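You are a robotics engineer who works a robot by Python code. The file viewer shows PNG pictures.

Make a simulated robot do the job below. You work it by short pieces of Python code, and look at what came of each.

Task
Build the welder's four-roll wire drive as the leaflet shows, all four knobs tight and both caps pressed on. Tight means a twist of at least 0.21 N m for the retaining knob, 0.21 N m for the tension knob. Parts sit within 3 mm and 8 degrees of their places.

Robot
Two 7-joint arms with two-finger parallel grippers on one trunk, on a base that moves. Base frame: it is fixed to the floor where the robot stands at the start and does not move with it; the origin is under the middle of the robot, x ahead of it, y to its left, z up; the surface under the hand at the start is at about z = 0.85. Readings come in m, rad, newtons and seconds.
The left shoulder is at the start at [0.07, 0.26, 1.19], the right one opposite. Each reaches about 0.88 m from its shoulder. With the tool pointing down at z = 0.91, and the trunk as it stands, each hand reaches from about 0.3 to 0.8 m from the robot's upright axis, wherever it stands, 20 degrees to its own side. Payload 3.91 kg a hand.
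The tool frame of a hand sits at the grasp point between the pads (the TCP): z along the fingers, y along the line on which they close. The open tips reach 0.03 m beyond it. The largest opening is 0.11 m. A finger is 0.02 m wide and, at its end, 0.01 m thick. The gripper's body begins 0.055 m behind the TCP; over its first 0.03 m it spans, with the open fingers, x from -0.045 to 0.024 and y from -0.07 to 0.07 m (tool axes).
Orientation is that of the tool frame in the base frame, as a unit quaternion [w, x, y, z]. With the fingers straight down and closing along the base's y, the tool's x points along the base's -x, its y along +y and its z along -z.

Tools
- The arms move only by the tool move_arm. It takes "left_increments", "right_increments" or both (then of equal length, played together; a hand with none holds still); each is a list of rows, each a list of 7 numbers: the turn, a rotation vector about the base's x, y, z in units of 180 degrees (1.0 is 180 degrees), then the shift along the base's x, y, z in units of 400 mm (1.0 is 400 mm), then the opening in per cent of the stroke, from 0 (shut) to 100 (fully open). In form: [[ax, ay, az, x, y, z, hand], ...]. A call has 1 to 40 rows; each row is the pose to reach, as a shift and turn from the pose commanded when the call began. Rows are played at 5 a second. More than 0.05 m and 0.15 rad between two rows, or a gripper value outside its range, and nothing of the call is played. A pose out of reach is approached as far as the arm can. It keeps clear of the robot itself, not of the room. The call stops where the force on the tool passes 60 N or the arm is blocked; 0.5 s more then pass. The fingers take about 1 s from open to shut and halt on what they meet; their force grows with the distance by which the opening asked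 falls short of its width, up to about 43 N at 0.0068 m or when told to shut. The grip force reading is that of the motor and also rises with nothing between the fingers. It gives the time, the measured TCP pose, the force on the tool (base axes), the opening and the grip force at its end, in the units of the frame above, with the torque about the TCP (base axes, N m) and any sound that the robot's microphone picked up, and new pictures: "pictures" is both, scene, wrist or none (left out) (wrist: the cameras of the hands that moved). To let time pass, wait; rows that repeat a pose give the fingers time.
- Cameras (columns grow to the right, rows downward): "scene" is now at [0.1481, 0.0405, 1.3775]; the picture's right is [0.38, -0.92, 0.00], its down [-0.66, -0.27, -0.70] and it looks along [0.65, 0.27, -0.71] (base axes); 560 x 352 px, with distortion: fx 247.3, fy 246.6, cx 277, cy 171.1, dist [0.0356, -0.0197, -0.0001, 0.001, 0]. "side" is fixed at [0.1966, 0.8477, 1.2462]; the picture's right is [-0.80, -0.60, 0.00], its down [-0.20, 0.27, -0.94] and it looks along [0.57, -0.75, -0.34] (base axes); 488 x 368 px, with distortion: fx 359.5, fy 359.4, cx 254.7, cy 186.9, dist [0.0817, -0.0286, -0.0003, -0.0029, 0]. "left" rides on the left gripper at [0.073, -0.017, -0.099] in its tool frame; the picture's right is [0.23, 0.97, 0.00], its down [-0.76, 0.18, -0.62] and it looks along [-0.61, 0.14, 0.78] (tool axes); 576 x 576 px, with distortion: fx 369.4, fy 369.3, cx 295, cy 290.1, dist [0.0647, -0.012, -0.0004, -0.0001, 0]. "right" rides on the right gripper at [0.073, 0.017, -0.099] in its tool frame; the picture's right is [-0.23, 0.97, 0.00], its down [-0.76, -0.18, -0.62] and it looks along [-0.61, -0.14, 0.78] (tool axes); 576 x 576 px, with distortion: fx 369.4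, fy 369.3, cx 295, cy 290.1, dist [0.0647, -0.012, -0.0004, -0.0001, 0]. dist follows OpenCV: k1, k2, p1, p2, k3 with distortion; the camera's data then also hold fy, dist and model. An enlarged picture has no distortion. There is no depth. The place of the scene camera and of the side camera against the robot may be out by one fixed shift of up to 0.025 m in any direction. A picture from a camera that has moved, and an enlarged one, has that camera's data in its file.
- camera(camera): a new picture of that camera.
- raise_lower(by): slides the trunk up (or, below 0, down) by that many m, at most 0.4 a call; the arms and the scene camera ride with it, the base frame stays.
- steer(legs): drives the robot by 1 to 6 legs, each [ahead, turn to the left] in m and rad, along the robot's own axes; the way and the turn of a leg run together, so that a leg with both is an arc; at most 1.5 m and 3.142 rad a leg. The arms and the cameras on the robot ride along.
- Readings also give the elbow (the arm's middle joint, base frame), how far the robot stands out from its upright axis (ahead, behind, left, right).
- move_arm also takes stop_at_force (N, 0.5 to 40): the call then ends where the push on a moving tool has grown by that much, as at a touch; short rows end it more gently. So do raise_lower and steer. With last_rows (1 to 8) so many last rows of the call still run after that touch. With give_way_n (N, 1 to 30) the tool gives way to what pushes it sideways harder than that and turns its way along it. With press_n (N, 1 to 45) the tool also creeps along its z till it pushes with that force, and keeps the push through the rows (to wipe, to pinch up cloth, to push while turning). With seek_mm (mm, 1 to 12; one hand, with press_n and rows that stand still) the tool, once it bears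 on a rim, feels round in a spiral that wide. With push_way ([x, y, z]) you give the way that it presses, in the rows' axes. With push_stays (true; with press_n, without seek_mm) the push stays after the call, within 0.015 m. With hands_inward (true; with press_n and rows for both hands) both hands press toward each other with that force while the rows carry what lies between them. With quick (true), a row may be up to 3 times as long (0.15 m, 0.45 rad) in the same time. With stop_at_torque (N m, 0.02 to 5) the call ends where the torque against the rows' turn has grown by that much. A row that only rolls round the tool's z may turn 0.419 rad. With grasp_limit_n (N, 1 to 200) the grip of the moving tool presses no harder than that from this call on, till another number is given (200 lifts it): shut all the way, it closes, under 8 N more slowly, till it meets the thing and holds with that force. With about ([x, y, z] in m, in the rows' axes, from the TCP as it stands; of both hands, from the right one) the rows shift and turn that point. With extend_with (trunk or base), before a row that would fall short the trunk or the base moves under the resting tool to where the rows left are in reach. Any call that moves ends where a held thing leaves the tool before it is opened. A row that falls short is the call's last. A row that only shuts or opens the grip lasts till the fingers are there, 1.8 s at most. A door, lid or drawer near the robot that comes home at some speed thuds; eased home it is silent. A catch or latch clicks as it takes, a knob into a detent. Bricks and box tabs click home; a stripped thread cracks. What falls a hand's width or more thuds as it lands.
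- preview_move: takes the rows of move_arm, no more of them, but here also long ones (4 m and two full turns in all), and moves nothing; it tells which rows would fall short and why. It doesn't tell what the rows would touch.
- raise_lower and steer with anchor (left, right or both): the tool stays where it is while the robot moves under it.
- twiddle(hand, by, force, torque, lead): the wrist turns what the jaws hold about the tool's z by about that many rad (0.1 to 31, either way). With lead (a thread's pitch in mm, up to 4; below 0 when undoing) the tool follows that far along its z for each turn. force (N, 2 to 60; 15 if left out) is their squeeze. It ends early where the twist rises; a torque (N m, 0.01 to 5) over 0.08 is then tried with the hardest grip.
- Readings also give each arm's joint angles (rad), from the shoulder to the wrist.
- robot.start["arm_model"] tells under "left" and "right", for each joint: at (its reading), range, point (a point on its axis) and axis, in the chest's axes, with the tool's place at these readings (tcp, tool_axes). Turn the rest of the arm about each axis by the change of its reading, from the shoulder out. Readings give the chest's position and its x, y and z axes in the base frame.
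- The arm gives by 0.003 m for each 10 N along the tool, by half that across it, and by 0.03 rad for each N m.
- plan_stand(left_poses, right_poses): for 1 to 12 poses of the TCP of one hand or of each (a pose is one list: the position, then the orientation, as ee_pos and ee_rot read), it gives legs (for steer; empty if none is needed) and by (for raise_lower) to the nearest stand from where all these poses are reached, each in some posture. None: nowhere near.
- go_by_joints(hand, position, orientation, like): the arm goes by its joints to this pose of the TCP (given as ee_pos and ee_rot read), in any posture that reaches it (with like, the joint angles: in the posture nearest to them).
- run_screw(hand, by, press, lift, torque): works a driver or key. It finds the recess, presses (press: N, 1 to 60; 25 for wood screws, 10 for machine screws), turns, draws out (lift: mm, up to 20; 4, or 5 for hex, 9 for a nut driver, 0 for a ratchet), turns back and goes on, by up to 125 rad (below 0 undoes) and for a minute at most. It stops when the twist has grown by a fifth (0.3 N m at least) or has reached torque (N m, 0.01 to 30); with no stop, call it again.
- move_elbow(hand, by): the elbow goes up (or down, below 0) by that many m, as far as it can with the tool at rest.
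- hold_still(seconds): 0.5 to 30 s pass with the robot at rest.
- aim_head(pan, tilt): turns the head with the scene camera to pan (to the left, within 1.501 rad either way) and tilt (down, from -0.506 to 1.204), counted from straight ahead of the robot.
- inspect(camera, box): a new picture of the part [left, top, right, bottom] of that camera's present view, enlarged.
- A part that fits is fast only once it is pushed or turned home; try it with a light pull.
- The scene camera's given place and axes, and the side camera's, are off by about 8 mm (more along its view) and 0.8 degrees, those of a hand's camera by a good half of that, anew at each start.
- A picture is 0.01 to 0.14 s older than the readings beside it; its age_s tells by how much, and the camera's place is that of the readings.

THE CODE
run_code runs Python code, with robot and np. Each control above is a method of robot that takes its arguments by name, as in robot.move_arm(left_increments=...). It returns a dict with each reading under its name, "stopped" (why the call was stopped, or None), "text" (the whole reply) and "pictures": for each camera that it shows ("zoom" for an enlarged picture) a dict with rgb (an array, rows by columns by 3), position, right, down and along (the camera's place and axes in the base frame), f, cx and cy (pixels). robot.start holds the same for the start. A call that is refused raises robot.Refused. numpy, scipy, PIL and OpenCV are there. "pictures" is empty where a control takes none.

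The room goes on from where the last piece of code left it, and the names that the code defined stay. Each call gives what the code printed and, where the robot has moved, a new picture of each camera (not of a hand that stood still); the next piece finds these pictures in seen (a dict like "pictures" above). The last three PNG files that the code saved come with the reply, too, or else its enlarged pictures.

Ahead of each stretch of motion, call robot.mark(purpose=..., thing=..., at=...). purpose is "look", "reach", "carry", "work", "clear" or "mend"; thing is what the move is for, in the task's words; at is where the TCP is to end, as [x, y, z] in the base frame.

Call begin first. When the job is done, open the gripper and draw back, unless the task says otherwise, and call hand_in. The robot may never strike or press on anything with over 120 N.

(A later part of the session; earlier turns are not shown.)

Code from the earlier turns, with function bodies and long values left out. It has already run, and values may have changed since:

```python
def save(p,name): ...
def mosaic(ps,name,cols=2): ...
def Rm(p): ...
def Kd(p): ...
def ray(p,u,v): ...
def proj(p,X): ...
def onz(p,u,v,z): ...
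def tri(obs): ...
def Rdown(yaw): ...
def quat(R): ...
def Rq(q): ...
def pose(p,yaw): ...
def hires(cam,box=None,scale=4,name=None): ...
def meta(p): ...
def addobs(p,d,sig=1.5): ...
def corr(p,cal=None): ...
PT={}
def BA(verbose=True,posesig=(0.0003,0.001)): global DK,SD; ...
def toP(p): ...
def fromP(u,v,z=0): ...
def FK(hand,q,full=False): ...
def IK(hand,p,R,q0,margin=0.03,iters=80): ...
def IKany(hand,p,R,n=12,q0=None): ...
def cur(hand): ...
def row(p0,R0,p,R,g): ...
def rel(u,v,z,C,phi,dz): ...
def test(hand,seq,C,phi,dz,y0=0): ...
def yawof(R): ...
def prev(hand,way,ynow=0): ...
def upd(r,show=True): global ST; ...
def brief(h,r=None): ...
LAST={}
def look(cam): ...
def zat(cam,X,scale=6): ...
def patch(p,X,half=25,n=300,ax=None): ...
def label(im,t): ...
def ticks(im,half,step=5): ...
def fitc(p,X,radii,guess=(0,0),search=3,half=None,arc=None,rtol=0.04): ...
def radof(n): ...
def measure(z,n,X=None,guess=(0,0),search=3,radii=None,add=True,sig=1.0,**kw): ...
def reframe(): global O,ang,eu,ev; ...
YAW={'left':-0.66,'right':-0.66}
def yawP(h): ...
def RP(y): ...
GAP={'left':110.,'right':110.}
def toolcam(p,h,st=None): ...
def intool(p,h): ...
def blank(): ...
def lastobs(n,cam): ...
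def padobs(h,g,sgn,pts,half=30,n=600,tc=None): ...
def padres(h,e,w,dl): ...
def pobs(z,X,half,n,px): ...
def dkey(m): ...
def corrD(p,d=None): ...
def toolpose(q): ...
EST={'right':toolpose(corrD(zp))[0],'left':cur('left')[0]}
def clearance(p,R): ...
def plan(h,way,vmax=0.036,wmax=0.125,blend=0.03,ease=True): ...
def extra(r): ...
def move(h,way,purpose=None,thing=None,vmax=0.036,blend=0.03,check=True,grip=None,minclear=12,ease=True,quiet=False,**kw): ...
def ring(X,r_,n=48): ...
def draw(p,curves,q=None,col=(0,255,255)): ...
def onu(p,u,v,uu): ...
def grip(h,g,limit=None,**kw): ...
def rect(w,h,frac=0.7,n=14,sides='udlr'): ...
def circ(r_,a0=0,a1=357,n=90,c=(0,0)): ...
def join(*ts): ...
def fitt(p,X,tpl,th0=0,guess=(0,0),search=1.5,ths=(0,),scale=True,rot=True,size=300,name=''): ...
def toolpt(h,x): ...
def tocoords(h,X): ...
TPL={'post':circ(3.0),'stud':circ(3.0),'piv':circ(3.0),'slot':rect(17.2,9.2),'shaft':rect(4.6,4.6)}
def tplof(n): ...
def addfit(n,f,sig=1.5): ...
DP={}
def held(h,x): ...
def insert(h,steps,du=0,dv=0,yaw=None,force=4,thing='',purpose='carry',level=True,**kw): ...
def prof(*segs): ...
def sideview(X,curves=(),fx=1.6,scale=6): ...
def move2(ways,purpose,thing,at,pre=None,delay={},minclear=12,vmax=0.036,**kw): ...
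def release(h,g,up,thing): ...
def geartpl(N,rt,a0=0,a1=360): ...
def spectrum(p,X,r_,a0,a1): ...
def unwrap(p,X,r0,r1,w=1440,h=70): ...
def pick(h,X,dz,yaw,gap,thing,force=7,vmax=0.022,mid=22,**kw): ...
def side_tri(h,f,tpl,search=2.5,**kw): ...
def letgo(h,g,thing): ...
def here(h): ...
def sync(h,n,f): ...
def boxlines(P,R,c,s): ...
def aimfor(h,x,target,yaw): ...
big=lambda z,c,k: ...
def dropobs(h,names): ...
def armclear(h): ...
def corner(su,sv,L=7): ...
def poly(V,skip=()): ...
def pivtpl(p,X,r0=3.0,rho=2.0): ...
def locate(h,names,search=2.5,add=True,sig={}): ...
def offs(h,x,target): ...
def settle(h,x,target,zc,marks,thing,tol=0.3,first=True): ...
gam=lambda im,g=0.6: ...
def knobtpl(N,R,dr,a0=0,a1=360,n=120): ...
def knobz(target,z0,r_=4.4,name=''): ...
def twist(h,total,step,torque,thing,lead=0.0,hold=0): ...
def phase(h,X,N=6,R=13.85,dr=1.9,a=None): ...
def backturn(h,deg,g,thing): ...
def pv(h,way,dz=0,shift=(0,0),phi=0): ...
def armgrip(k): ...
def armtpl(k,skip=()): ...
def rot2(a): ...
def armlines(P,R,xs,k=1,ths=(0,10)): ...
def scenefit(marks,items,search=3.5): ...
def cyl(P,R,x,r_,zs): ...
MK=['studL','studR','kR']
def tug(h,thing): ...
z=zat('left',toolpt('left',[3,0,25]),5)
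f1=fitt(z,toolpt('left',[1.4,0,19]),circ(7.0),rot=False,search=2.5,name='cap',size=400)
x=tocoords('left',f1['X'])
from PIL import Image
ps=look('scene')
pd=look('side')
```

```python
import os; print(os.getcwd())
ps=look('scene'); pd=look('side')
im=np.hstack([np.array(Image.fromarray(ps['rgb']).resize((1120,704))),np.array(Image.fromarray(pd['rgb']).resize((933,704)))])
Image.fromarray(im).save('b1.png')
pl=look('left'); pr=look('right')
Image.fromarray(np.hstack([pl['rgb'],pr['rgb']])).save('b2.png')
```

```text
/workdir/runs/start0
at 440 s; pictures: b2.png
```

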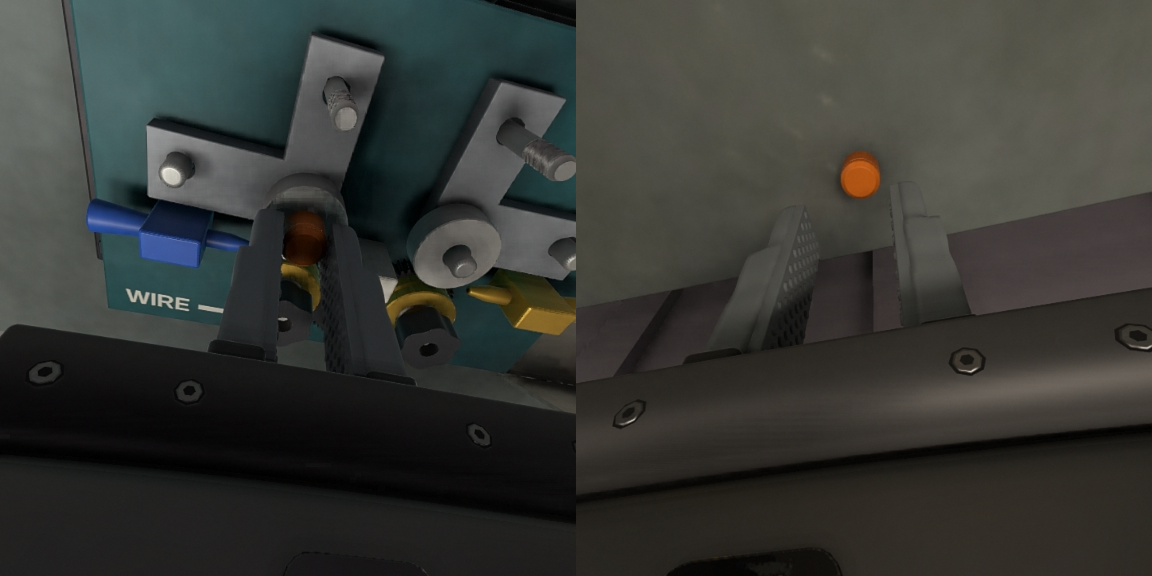

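View /workdir/runs/start0/b1.png

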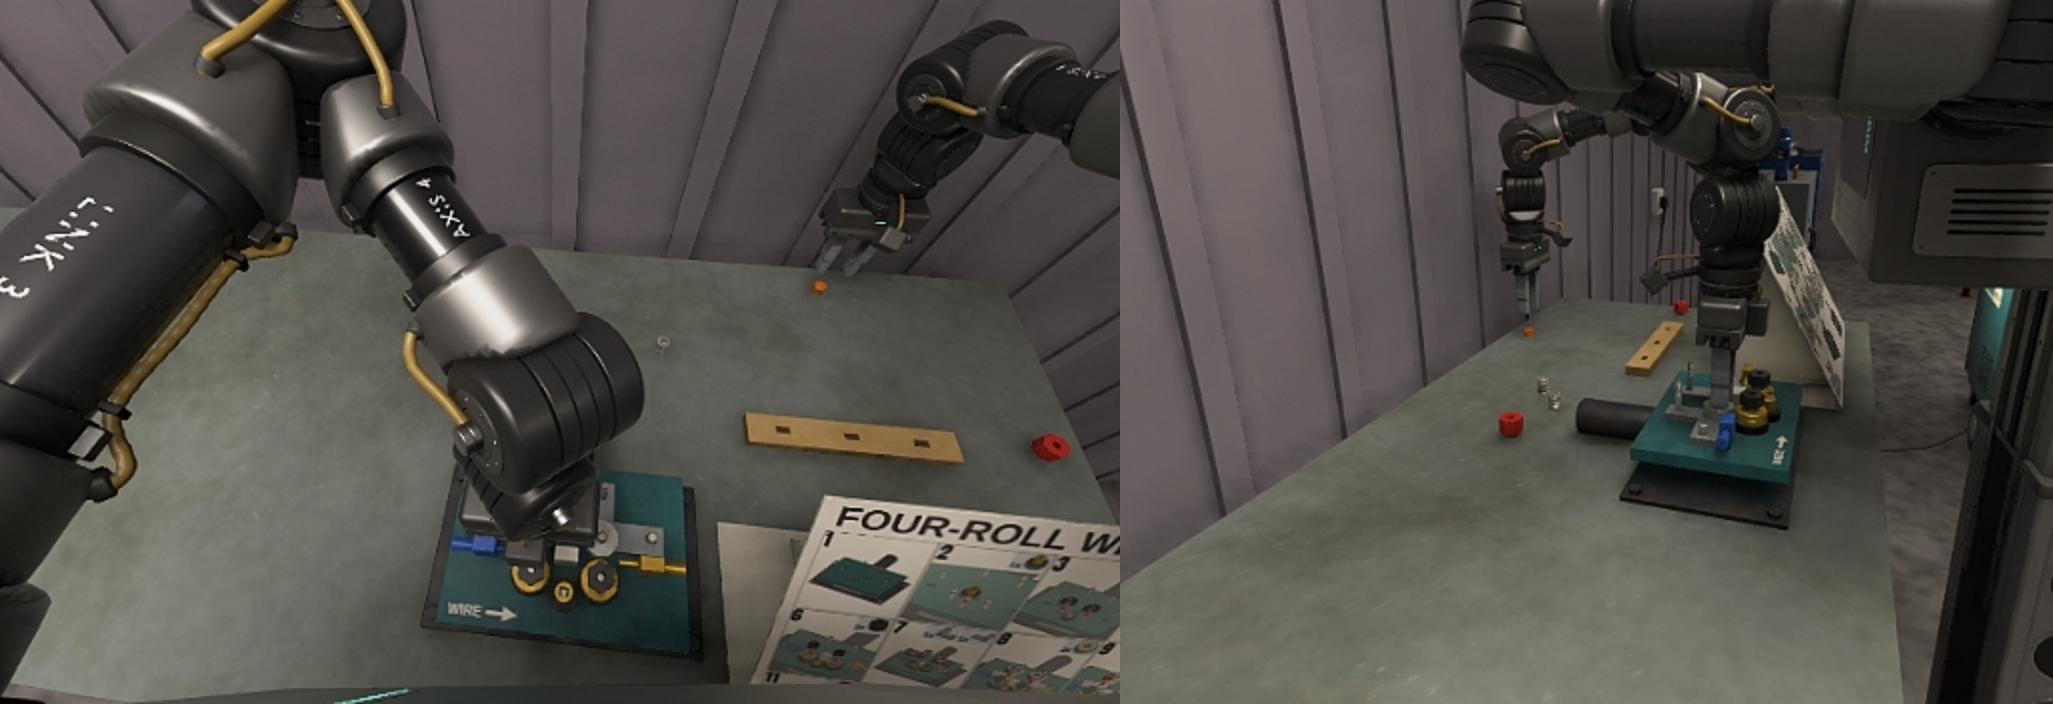

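```python
letgo('left',26,'cap')
u,v,z=toP(EST['left'])
move('left',[(u,v,100,-180,26),(-90,90,110,-170,30),(-215,275,62,-150,46)],'clear','cap')
print(armclear('left'))
g=pick('right',PT['cap2'],20,-360,28,'cap',force=6)
brief('right')
look('right'); p=LAST['right']
z=zat('right',PT['cap2'],4)
Image.fromarray(np.hstack([p['rgb'],np.array(Image.fromarray(z['rgb']).resize((576,576)))])).save('a.png')
```

```text
left open 0.0255 [0.0, -0.1, 1.0] None
left P [-215.96  274.38   61.72] yawP -150.11 tilt [0.21 0.09] F [0.5, 0.3, 0.6] T [0.01, -0.01, -0.03] gap 0.0457 grip 0.2 
   q [1.703, 0.37, -2.061, 1.681, -1.121, 0.075, 0.134] elb [-391.  157.  426.] chest [0.3146, 0.0647, 1.2988] stop None t 443.7
   est [-215.  275.   62.] rows 13 clear [138. 126.]
[501. 472. 464.]
right gap 0.0171 grip 5.4 F [0.0, -0.2, 0.2] stop None
right P [356.85 441.71 -18.38] yawP 0.12 tilt [-0.04  0.23] F [0.0, -0.2, 0.2] T [0.01, 0.02, 0.0] gap 0.0171 grip 5.4 
   q [1.443, 0.489, -2.019, 0.796, -1.119, 0.265, 2.075] elb [392. 227. 337.] chest [0.3145, 0.0644, 1.2988] stop None t 447.4
at 447 s; pictures: scene, right, left, side, a.png
```

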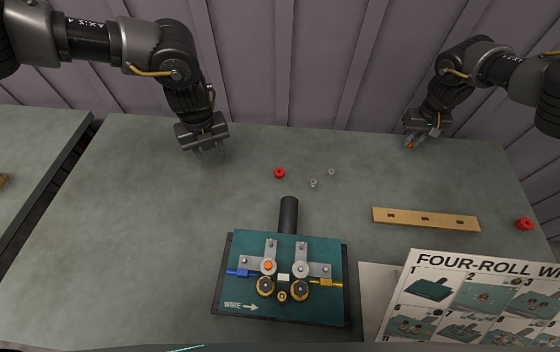

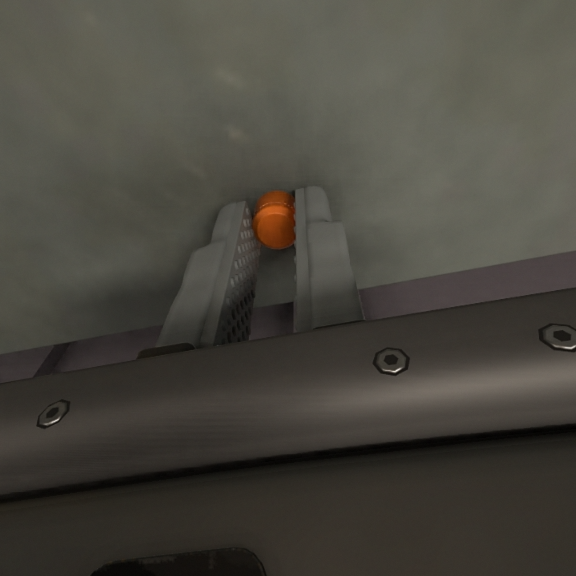

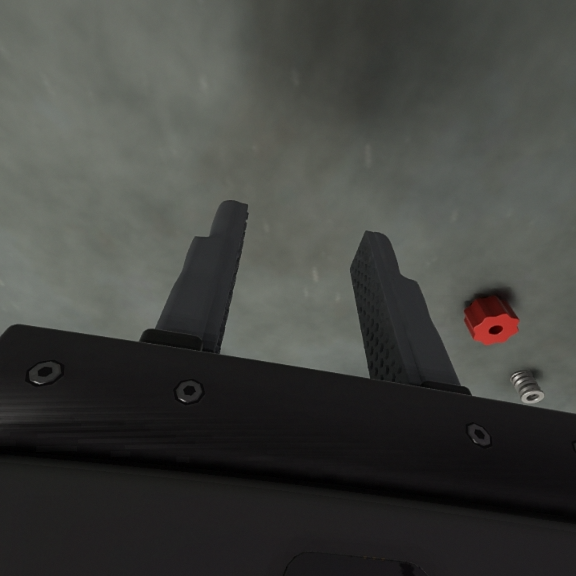

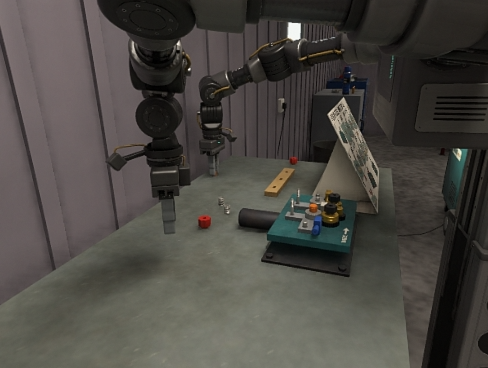

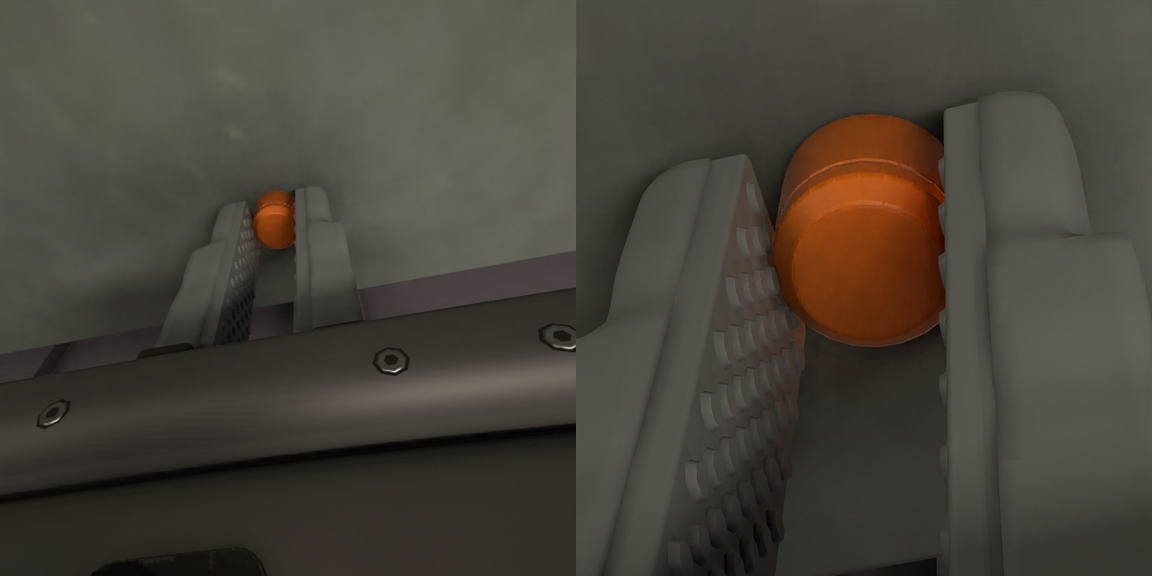

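```python
print(YAW, yawP('right'), yawP('left'))
PT['capL']=fromP(-33.6,18.4,39.6)
out,ims=scenefit(['cBL','cBR','kL','kR'],{'capL':(PT['capL'],circ(7.0)),'pinR':(PT['pinR']-[0,0,0.002],pivtpl),'studL':(PT['studL'],TPL['stud']),'studR':(PT['studR'],TPL['stud']),'spr1':(PT['spr1'],circ(4.6)),'spr2':(PT['spr2'],circ(4.6)),'red1':(PT['red1'],circ(4.5))})
mosaic(ims,'a.png',6)
```

```text
{'left': np.float64(-150.10546781016797), 'right': np.float64(-359.87668040286087)} -359.87668040286087 -150.10546781016797
scene offset [-0.67  0.27  0.  ] spread [0.03 0.1  0.  ]
capL [-33.71  18.34  39.6 ]
pinR [32.77 18.83 31.6 ]
studL [-34.13  67.09  47.96]
studR [33.99 67.15 47.93]
spr1 [113.18 308.23 -32.72]
spr2 [ 62.53 268.98 -32.78]
red1 [-37.08 289.01 -28.74]
at 447 s; pictures: a.png
```

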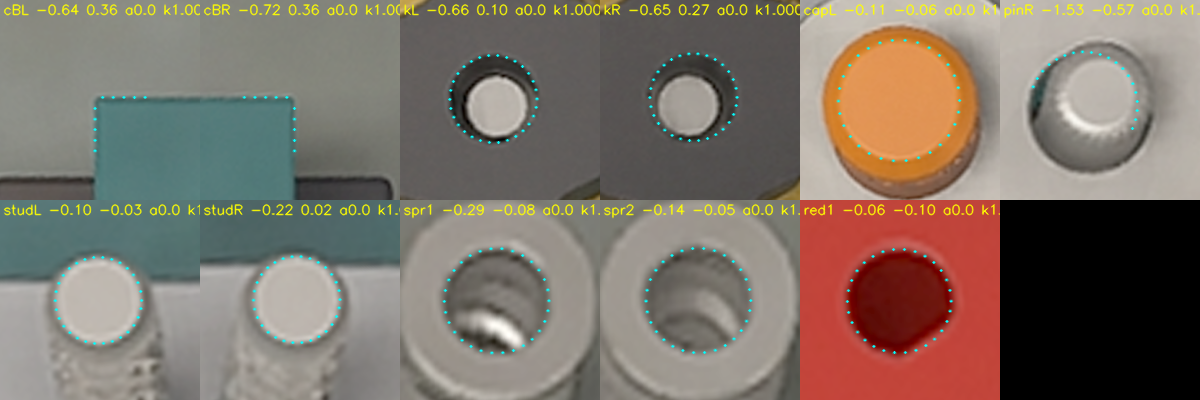

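```python
u,v,z=toP(EST['right'])
move('right',[(u-3,v-8,20,-360,None),(315,365,60,-335,None),(130,170,100,-205,None),(42,42,100,-180,None),(34.3,19.4,88,-180,None),(34.3,19.4,73.5,-180,None)],'carry','cap')
print(armclear('right'))
ims=locate('right',['studL','studR','pivR','cBR'])
X=toolpt('right',(0,0,20)); z=zat('right',X); f=fitt(z,X,circ(7.0),search=3,rot=False,name='cap',size=220); xc=tocoords('right',f['X']); print('cap in tool',xc.round(2),f['k'])
mosaic(ims+[f['im']],'a.png',5)
```

```text
right P [31.72 18.57 74.32] yawP -180.10 tilt [0.08 0.24] F [0.2, -0.5, -0.3] T [0.01, -0.02, 0.0] gap 0.0171 grip 5.3 
   q [1.679, -0.204, -1.906, 2.414, -1.246, -0.19, 1.112] elb [131. 216. 419.] chest [0.3145, 0.0649, 1.2929] stop None t 454.2
   est [34.3 19.4 73.5] rows 31 clear [37. 19.]
[189. 199. 152.]
right tool [32.74 18.6  74.62] was [34.3 19.4 73.5] yaw -180.06 tilt [-0.19  0.12] d [-0.8 -0.3 -0.4  0.3  1.2 -1.2] res px {'studL': [-0.0, -0.0], 'studR': [1.0, -0.0], 'pivR': [-3.0, 6.0]}
cap in tool [ 0.24  0.29 20.  ] 0.9915395038067363
at 454 s; pictures: scene, right, side, a.png
```

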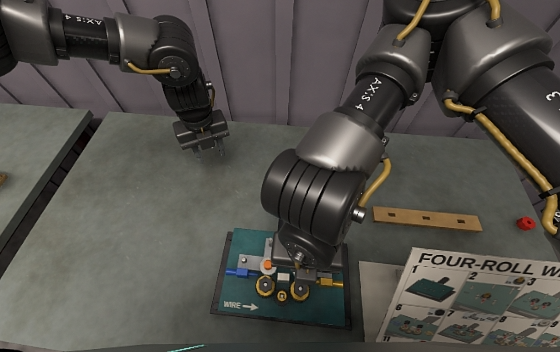

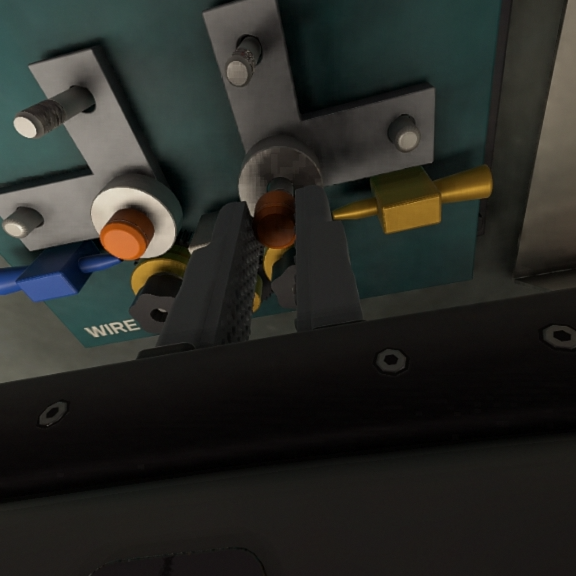

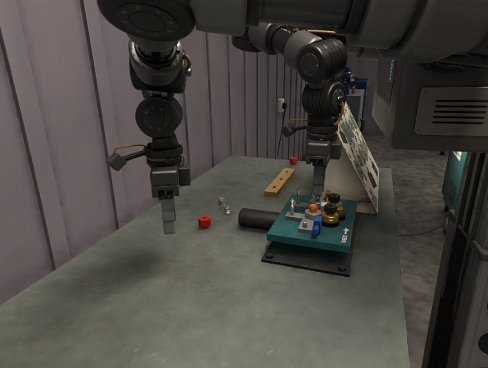

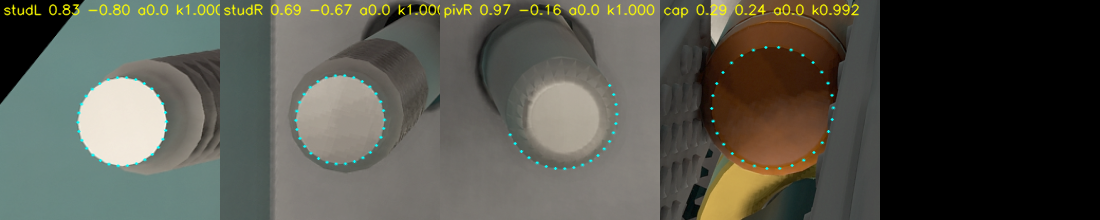

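```python
PT['capL']=fromP(-33.7,18.35,39.6); TPL['cap']=circ(7.0)
ims=locate('right',['studL','studR','pivR','capL','kL'],add=False)
fs=[]
for zt in (19,20):
    X=toolpt('right',(0,0,zt)); z=zat('right',X); f=fitt(z,X,circ(7.0),search=2,rot=False,scale=True,name='cap',size=440); xc=tocoords('right',f['X']); print('cap in tool',xc.round(2),f['k']); fs.append(f['im'])
X=toolpt('right',(0,0,21.5)); f=fitt(z,X,circ(8.7),search=2,rot=False,scale=False,name='rim',size=440); print('rim in tool',tocoords('right',f['X']).round(2)); fs.append(f['im'])
mosaic(ims,'a.png',5); mosaic(fs,'b.png',3)
z=zat('right',PT['pinR'],5); look('side'); zs=zat('side',PT['pinR']+[0,0,0.005],6)
Image.fromarray(np.hstack([gam(np.array(Image.fromarray(z['rgb']).resize((576,576)))),np.array(Image.fromarray(zs['rgb']).resize((764,576)))])).save('c.png')
```

```text
right tool [32.73 18.62 74.8 ] was [32.74 18.6  74.62] yaw -180.11 tilt [-0.27  0.14] d [-0.7 -0.4 -0.6  1.8  1.8 -1.9] res px {'studL': [1.0, -0.0], 'studR': [1.0, -1.0], 'pivR': [-3.0, 4.0], 'capL': [-0.0, -2.0], 'kL': [-2.0, 5.0]}
cap in tool [ 0.78  0.48 19.  ] 0.982734228285514
cap in tool [ 0.24  0.29 20.  ] 0.9914889190588434
rim in tool [ 1.8   0.79 21.49]
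at 454 s; pictures: a.png, b.png, c.png
```

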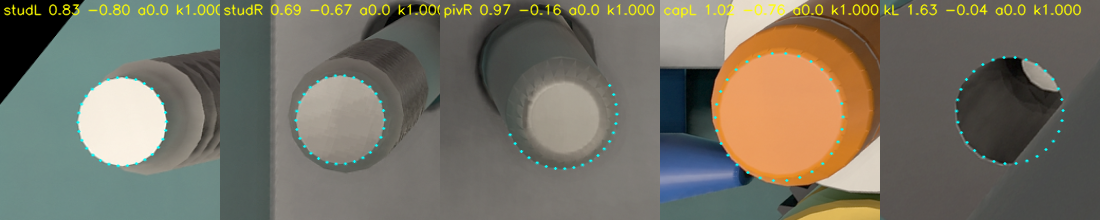

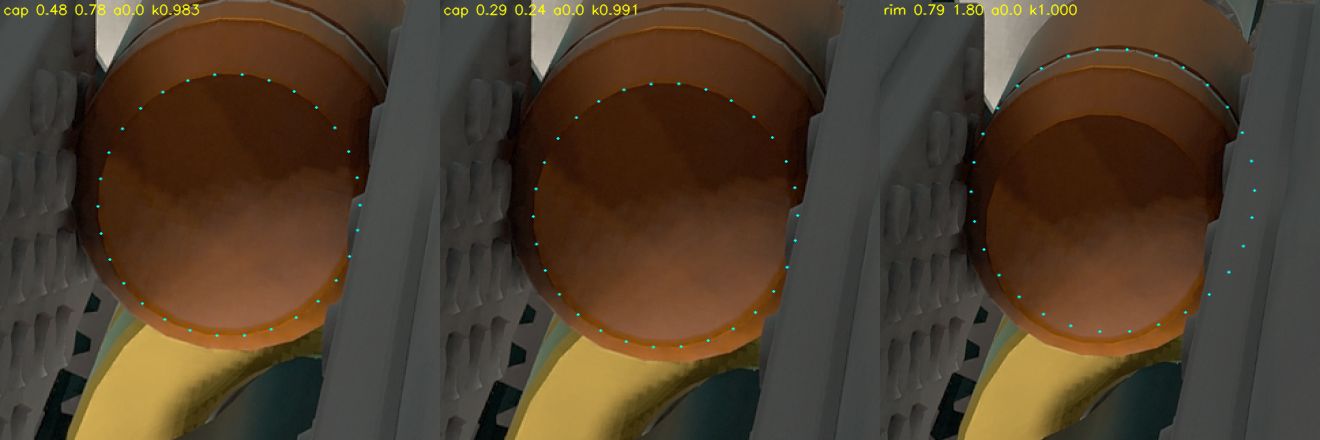

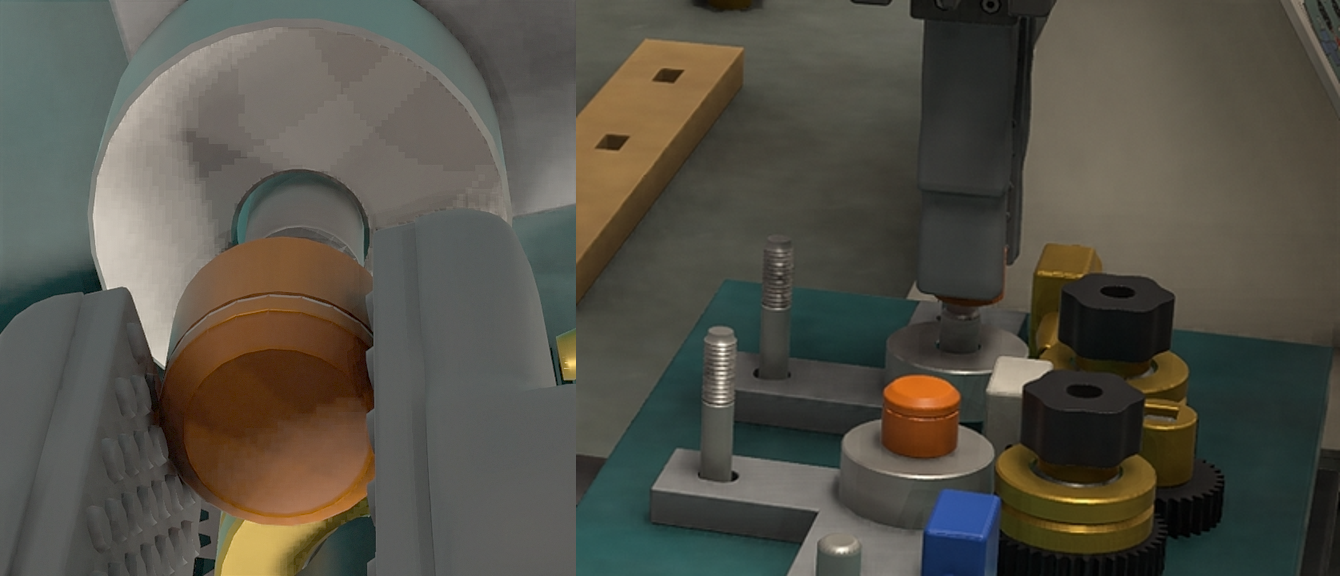

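```python
xb=(0.25,0.25,34.9)
PT['pinR']=fromP(34.4,19.35,33.6)
d,up=settle('right',xb,PT['pinR'],33.6,['studL','studR','pivR','capL'],'cap')
if np.hypot(*d[:2])<0.7:
    r=insert('right',prof((up+11.5,1.1)),du=d[0],dv=d[1],thing='cap',force=4,level=False,purpose='work')
    print(r['text'][-400:])
    ims=locate('right',['studL','studR','pivR','capL'],add=False)
    X=toolpt('right',(0,0,20)); z=zat('right',X); f=fitt(z,X,circ(7.0),search=2,rot=False,name='cap',size=220); xc=tocoords('right',f['X']); print('cap in tool',xc.round(2),f['k'],'top',held('right',xc).round(2))
look('side'); zs=zat('side',PT['pinR']+[0,0,0.005],6); Image.fromarray(zs['rgb']).save('a.png')
```

```text
off [1.5  0.64] above rim 6.3
right tool [34.   19.82 70.07] was [34.24 19.26 69.7 ] yaw -180.07 tilt [-0.17  0.04] d [-0.4 -0.4  0.3 -0.2  0.2  0.7] res px {'studL': [-1.0, 1.0], 'studR': [1.0, -1.0], 'pivR': [-4.0, 1.0], 'capL': [1.0, -1.0]}
off [ 0.18 -0.62] above rim 1.6
right tool [33.51 19.19 69.84] was [34.18 19.2  69.67] yaw -180.05 tilt [-0.1   0.11] d [ 0.4 -0.7 -0.5 -0.1  1.3 -1.1] res px {'studL': [-1.0, 0.0], 'studR': [1.0, -0.0], 'pivR': [-3.0, 3.0], 'capL': [-0.0, -1.0]}
final off [ 0.7  -0.03] above rim 1.3
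at 455 s; pictures: scene, right, side, a.png
```

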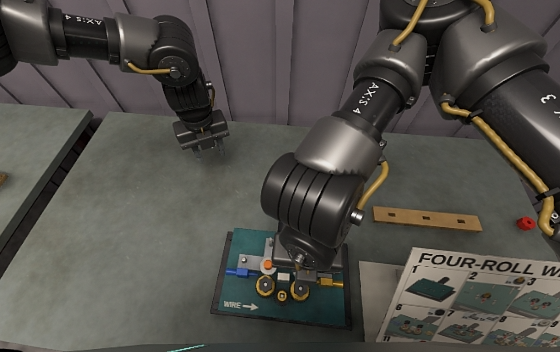

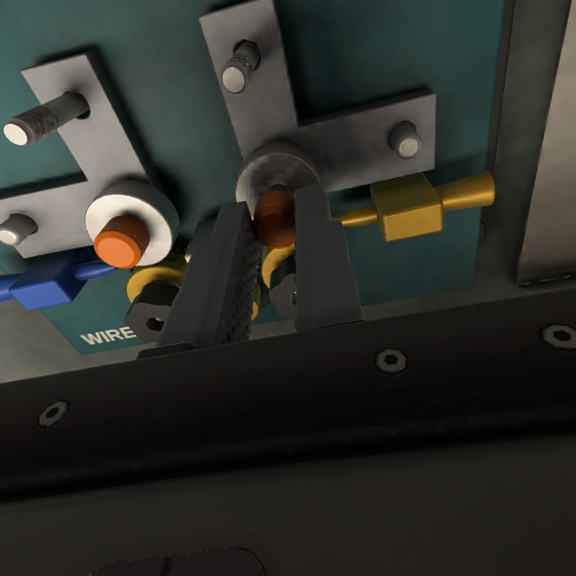

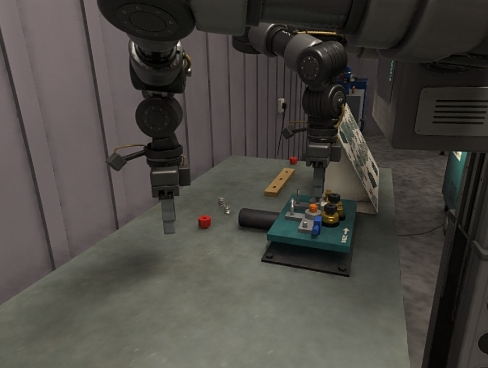

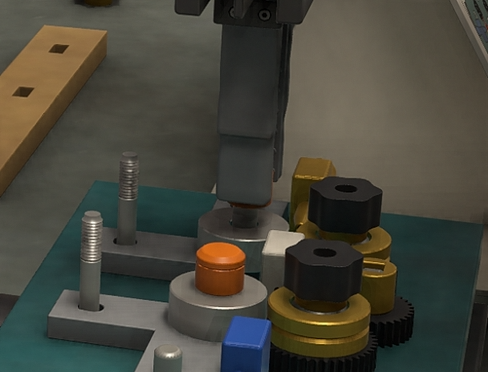

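```python
r=insert('right',prof((0.5,0.5),(up+11.5,1.1)),du=d[0],dv=d[1],thing='cap',force=4,level=False,purpose='work')
print(r['text'][-400:])
ims=locate('right',['studL','studR','pivR','capL'],add=False)
X=toolpt('right',(0,0,20)); z=zat('right',X); f=fitt(z,X,circ(7.0),search=2,rot=False,name='cap',size=368); xc=tocoords('right',f['X']); print('cap in tool',xc.round(2),f['k'],'top',held('right',xc).round(2))
look('side'); zs=zat('side',PT['pinR']+[0,0,0.005],6); Image.fromarray(np.hstack([zs['rgb'],f['im']])).save('a.png')
```

```text
right P [34.47 18.6  60.42] yawP -180.10 tilt [0.09 0.13] F [2.2, 1.1, 1.0] T [0.05, -0.09, 0.02] gap 0.0171 grip 5.4 
   q [1.641, -0.206, -1.941, 2.398, -1.253, -0.232, 1.098] elb [131. 216. 402.] chest [0.315, 0.0651, 1.2928] stop stopped in row 11 (right hand): the force on the tool changed by as much as was asked; the commanded pose now lies on the row's line, as far along as the tool got t 458.0
   est [34.22 19.16 60.42]
   >> ['heard: snap', "stopped in row 11 (right hand): the force on the tool changed by as much as was asked; the commanded pose now lies on the row's line, as far along as the tool got"]
g: [0.3126, 0.0641, 0.435]
stands out: [0.618, 0.284, 0.448, 0.327]
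chest position: [0.315, 0.0651, 1.2928]
chest axes: [[0.9064, 0.4225, -0.0005], [-0.4225, 0.9064, -0.0001], [0.0004, 0.0004, 1.0]]
head pan, tilt: [0.0, 1.0]
heard: snap
stopped in row 11 (right hand): the force on the tool changed by as much as was asked; the commanded pose now lies on the row's line, as far along as the tool got
right tool [34.63 18.64 60.71] was [34.22 19.16 60.42] yaw -180.08 tilt [-0.06  0.03] d [-0.4 -0.1  0.3 -0.2 -0.8 -0.2] res px {'studR': [-1.0, 0.0], 'pivR': [3.0, 2.0], 'capL': [1.0, -0.0]}
cap in tool [ 0.15  0.26 20.  ] 0.9902173882877537 top [34.88 18.77 40.71]
Traceback (most recent call last):
  File "code116", line 5, in <module>
    look('side'); zs=zat('side',PT['pinR']+[0,0,0.005],6); Image.fromarray(np.hstack([zs['rgb'],f['im']])).save('a.png')
                                                                           ~~~~~~~~~^^^^^^^^^^^^^^^^^^^^^
ValueError: all the input array dimensions except for the concatenation axis must match exactly, but along dimension 0, the array at index 0 has size 372 and the array at index 1 has size 368
at 458 s; pictures: scene, right, side, 1097_zoom.png, 1098_zoom.png, 1100_zoom.png
```

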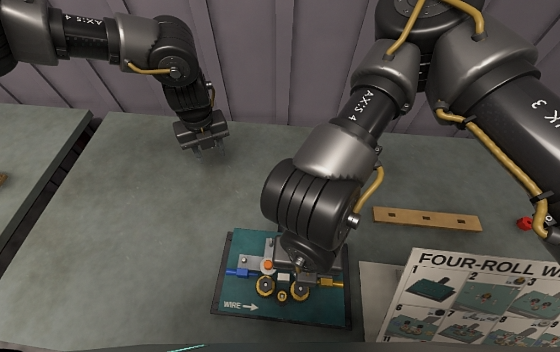

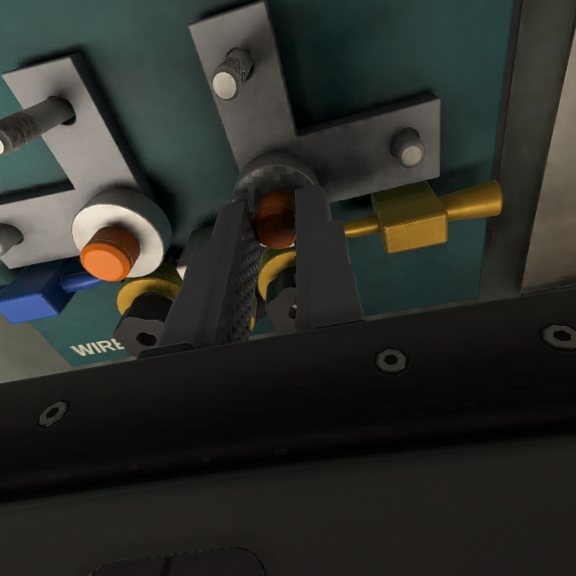

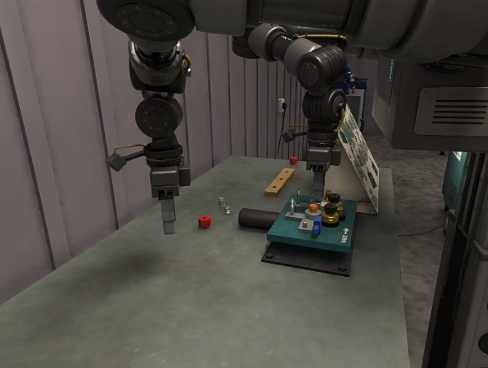

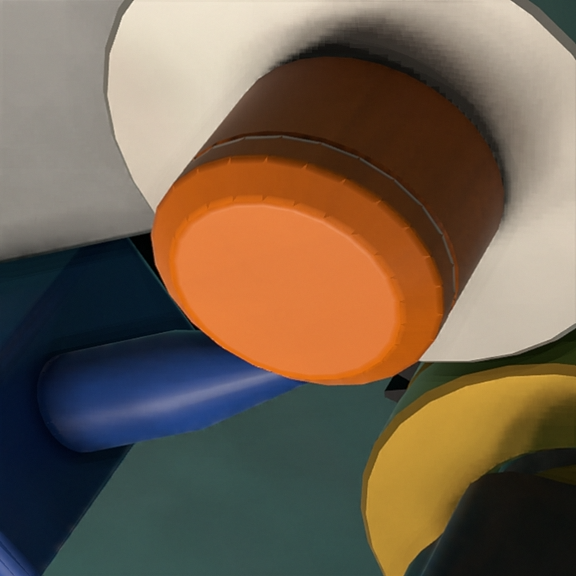

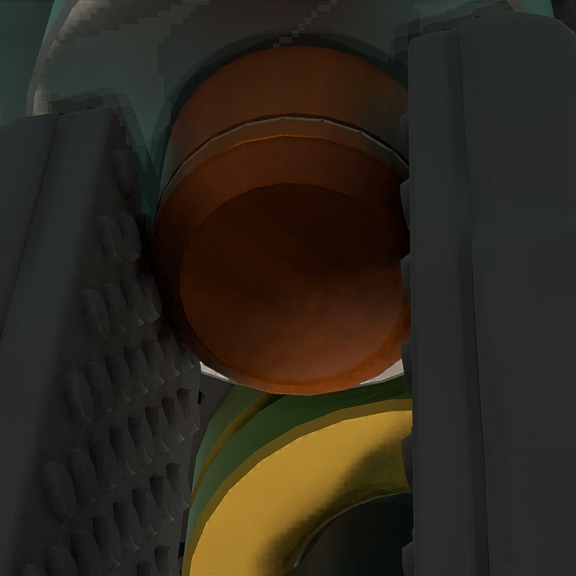

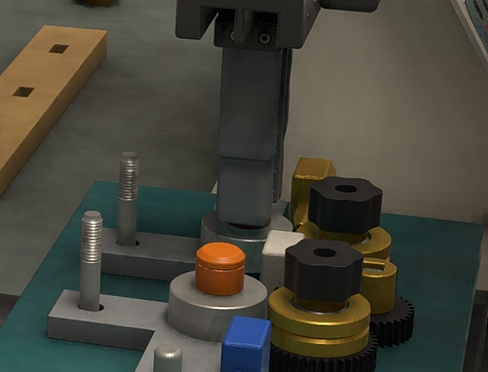

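```python
r=tug('right','cap')
print(r['stopped'])
look('right'); X=toolpt('right',(0,0,20)); z=zat('right',X); f=fitt(z,X,circ(7.0),search=2,rot=False,name='cap',size=368); xc=tocoords('right',f['X']); print('cap in tool',xc.round(2),f['k'])
look('side'); zs=zat('side',PT['pinR']+[0,0,0.005],6); mosaic([zs['rgb'],f['im']],'a.png')
for w in ([(62.5,269,35,-180),(62.5,269,-15,-180)],[(113,308,35,-180),(113,308,-15,-180)],[(-34,67,100,-180),(-34,67,50,-180)]): print(pv('right',w))
```

```text
right P [33.68 18.12 63.32] yawP -180.10 tilt [0.08 0.24] F [0.3, -0.2, -1.7] T [0.0, 0.03, 0.03] gap 0.0171 grip 5.7 
   q [1.707, -0.215, -1.948, 2.414, -1.19, -0.204, 1.105] elb [129. 213. 418.] chest [0.3134, 0.0648, 1.2848] stop None t 459.4
None
cap in tool [ 0.19  0.27 20.  ] 0.9902484922334509
every row is in reach
every row is in reach
every row is in reach
at 459 s; pictures: scene, side, a.png
```

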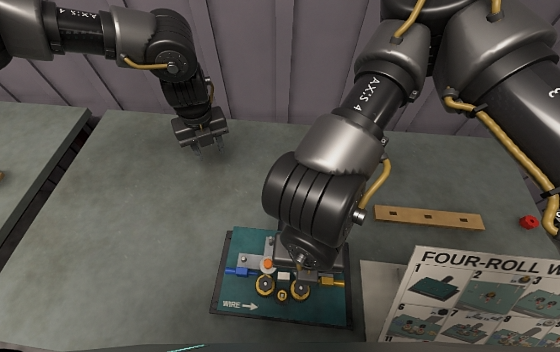

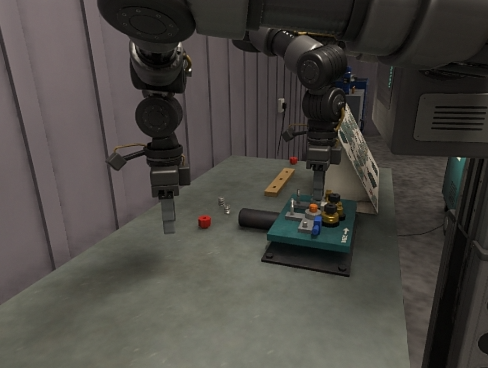

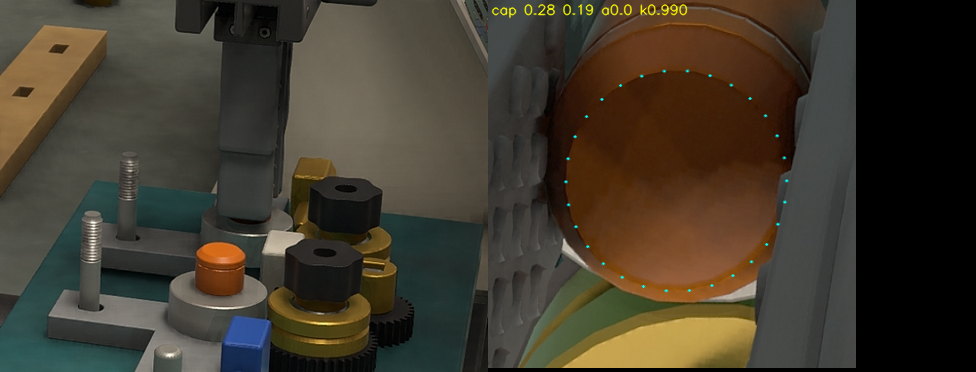

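```python
EST['right']=EST['right']+[0,0,0.003]
r=insert('right',prof((6,0.75)),thing='cap',force=6,level=False,purpose='work')
ims=locate('right',['studR','pivR','capL'],add=False)
X=toolpt('right',(0,0,20)); z=zat('right',X); f=fitt(z,X,circ(7.0),search=2,rot=False,name='cap',size=368); xc=tocoords('right',f['X']); print('cap in tool',xc.round(2),f['k'],'top',held('right',xc).round(2))
look('side'); zs=zat('side',PT['pinR']+[0,0,0.005],6); mosaic([zs['rgb'],f['im']],'a.png')
```

```text
right P [34.03 18.53 59.62] yawP -180.10 tilt [0.08 0.24] F [0.3, -0.4, 0.3] T [-0.02, 0.03, 0.0] gap 0.0171 grip 5.4 
   q [1.702, -0.216, -1.951, 2.409, -1.192, -0.209, 1.101] elb [128. 214. 416.] chest [0.3131, 0.0648, 1.2847] stop stopped in row 8 (right hand): the force on the tool changed by as much as was asked; the commanded pose now lies on the row's line, as far along as the tool got t 461.6
   est [34.63 18.64 59.62]
   >> ["stopped in row 8 (right hand): the force on the tool changed by as much as was asked; the commanded pose now lies on the row's line, as far along as the tool got"]
right tool [34.08 18.69 60.33] was [34.63 18.64 59.62] yaw -180.08 tilt [-0.2   0.09] d [-0.3 -0.4 -0.1  0.3  0.1  0.3] res px {'studR': [0.0, -1.0], 'pivR': [-2.0, 2.0], 'capL': [0.0, 1.0]}
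cap in tool [ 0.2   0.25 20.  ] 0.9931236189990044 top [34.3  18.82 40.33]
at 462 s; pictures: scene, side, a.png
```

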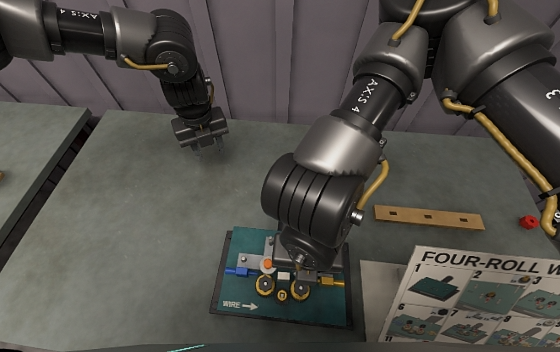

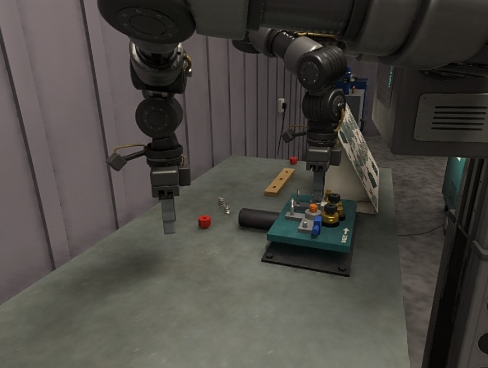

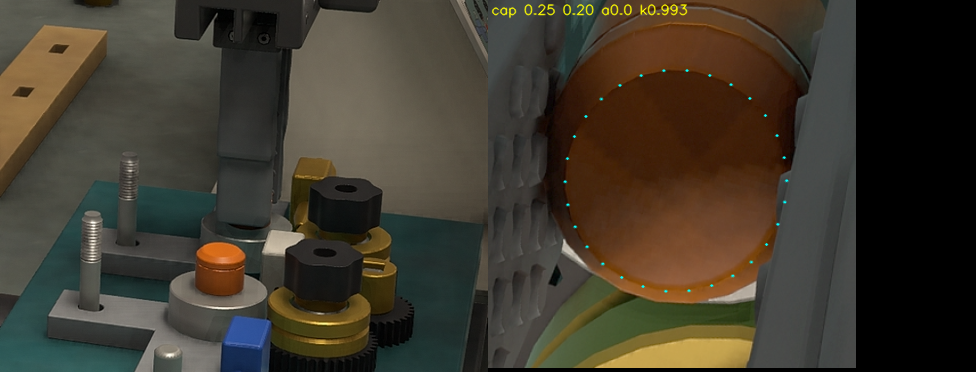

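```python
letgo('right',28,'cap')
u,v,z=toP(EST['right'])
us,vs,zs_=toP(PT['spr2'])
move('right',[(u,v,96,-180,28),(50,150,100,-180,30),(us,vs-15,55,-180,30),(us,vs,zs_+62,-180,30)],'reach','spring')
look('right'); z=zat('right',PT['spr2']); f=fitt(z,PT['spr2'],circ(4.6),search=5,rot=False,scale=True,name='spr2',size=300); print(f['ab'],f['k'])
z1=zat('right',PT['spr1']); f1=fitt(z1,PT['spr1'],circ(4.6),search=5,rot=False,scale=True,name='spr1',size=300); print(f1['ab'],f1['k'])
look('side'); zs=zat('side',PT['pinR']+[0,0,0.005],6); zs2=zat('side',PT['spr2']-[0,0,0.01],6)
mosaic([z['rgb'],zs['rgb'],f['im'],zs2['rgb']],'a.png',4)
```

```text
right open 0.0281 [-0.1, 0.6, -0.1] None
right P [ 63.83 267.77  29.42] yawP -179.99 tilt [-0.06  0.34] F [-0.2, -0.4, -0.3] T [-0.02, 0.02, 0.03] gap 0.0299 grip 0.0 
   q [1.676, 0.168, -2.061, 1.712, -1.089, 0.042, 0.07] elb [270. 245. 404.] chest [0.3128, 0.0641, 1.2824] stop None t 464.8
   est [ 62.67 269.03  29.22] rows 11 clear [ 63. 138.]
(np.float64(-1.316093605068192), np.float64(-0.3009398729722865)) 1.002353111203613
(np.float64(-1.0677607319268658), np.float64(0.1764893270326079)) 0.9910957175431443
at 465 s; pictures: scene, right, side
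```

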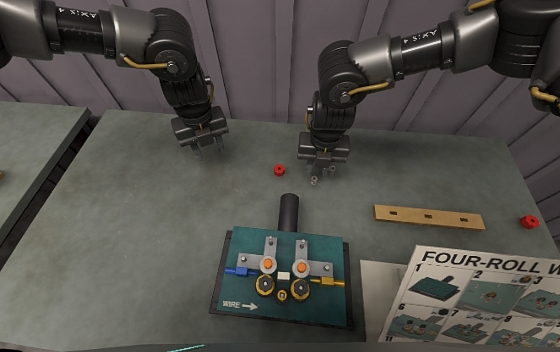

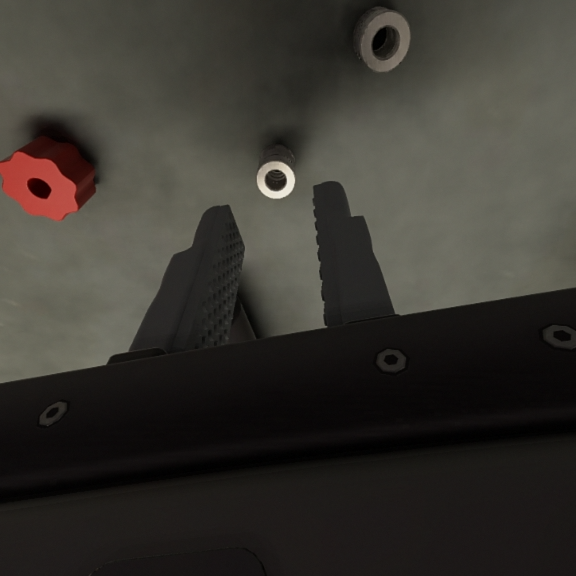

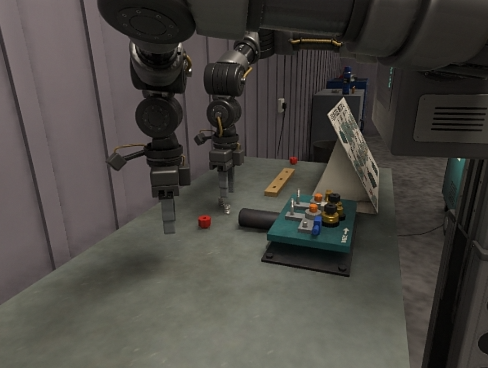

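View /workdir/runs/start0/a.png

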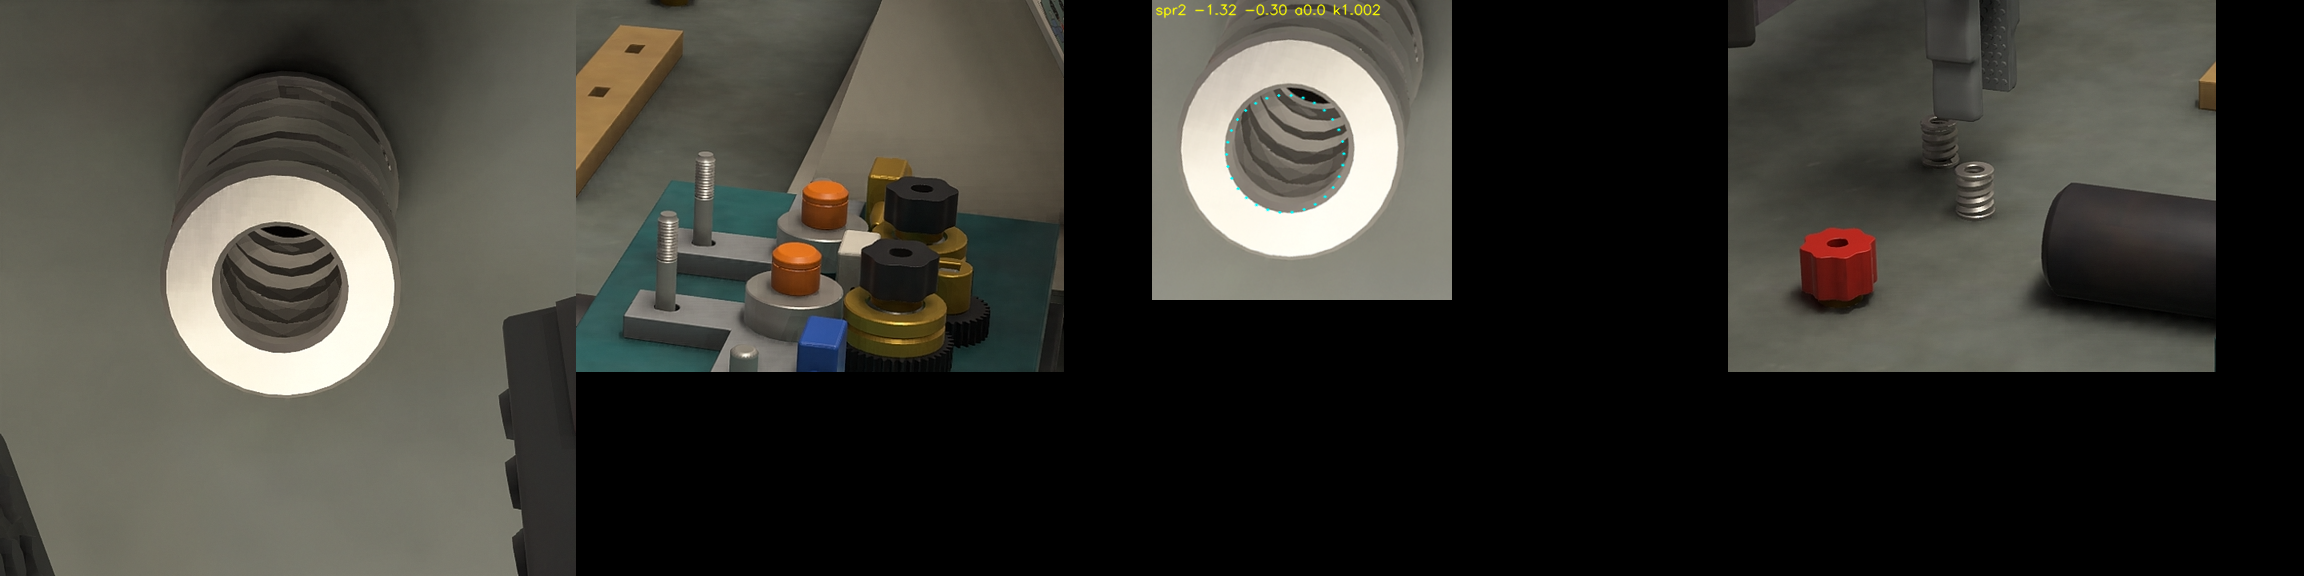

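```python
ims=[]
look('right'); z=zat('right',PT['spr2'])
for r_ in (5.0,8.4):
    f=fitt(z,PT['spr2'],circ(r_),search=2.5,rot=False,scale=True,name='spr2',size=300); print(r_,np.round(f['ab'],2),f['k']*r_); ims.append(f['im'])
z1=zat('right',PT['spr1'])
for r_ in (5.0,8.4):
    f1=fitt(z1,PT['spr1'],circ(r_),search=2.5,rot=False,scale=True,name='spr1',size=300); print(r_,np.round(f1['ab'],2),f1['k']*r_); ims.append(f1['im'])
look('side')
for n in ('spr2',):
    zs=zat('side',PT[n]); ims.append(fitt(zs,PT[n],circ(8.4),search=5,rot=False,scale=False,name='side',size=300)['im'])
look('scene'); zc=zat('scene',PT['spr2'])
for r_ in (5.0,8.4):
    f2=fitt(zc,PT['spr2'],circ(r_),search=2.5,rot=False,scale=True,name='scene',size=300); print(r_,np.round(f2['ab'],2),f2['k']*r_); ims.append(f2['im'])
mosaic(ims,'b.png',4)
```

```text
5.0 [-0.98  0.14] 5.080575322366184
8.4 [-0.97  0.14] 8.510504879522838
5.0 [-0.79 -0.06] 4.876259673671805
8.4 [-0.98  0.12] 8.482514041961293
5.0 [-0.71  0.05] 4.636980994324859
8.4 [-0.72  0.15] 8.910609748972218
at 465 s; pictures: b.png
```

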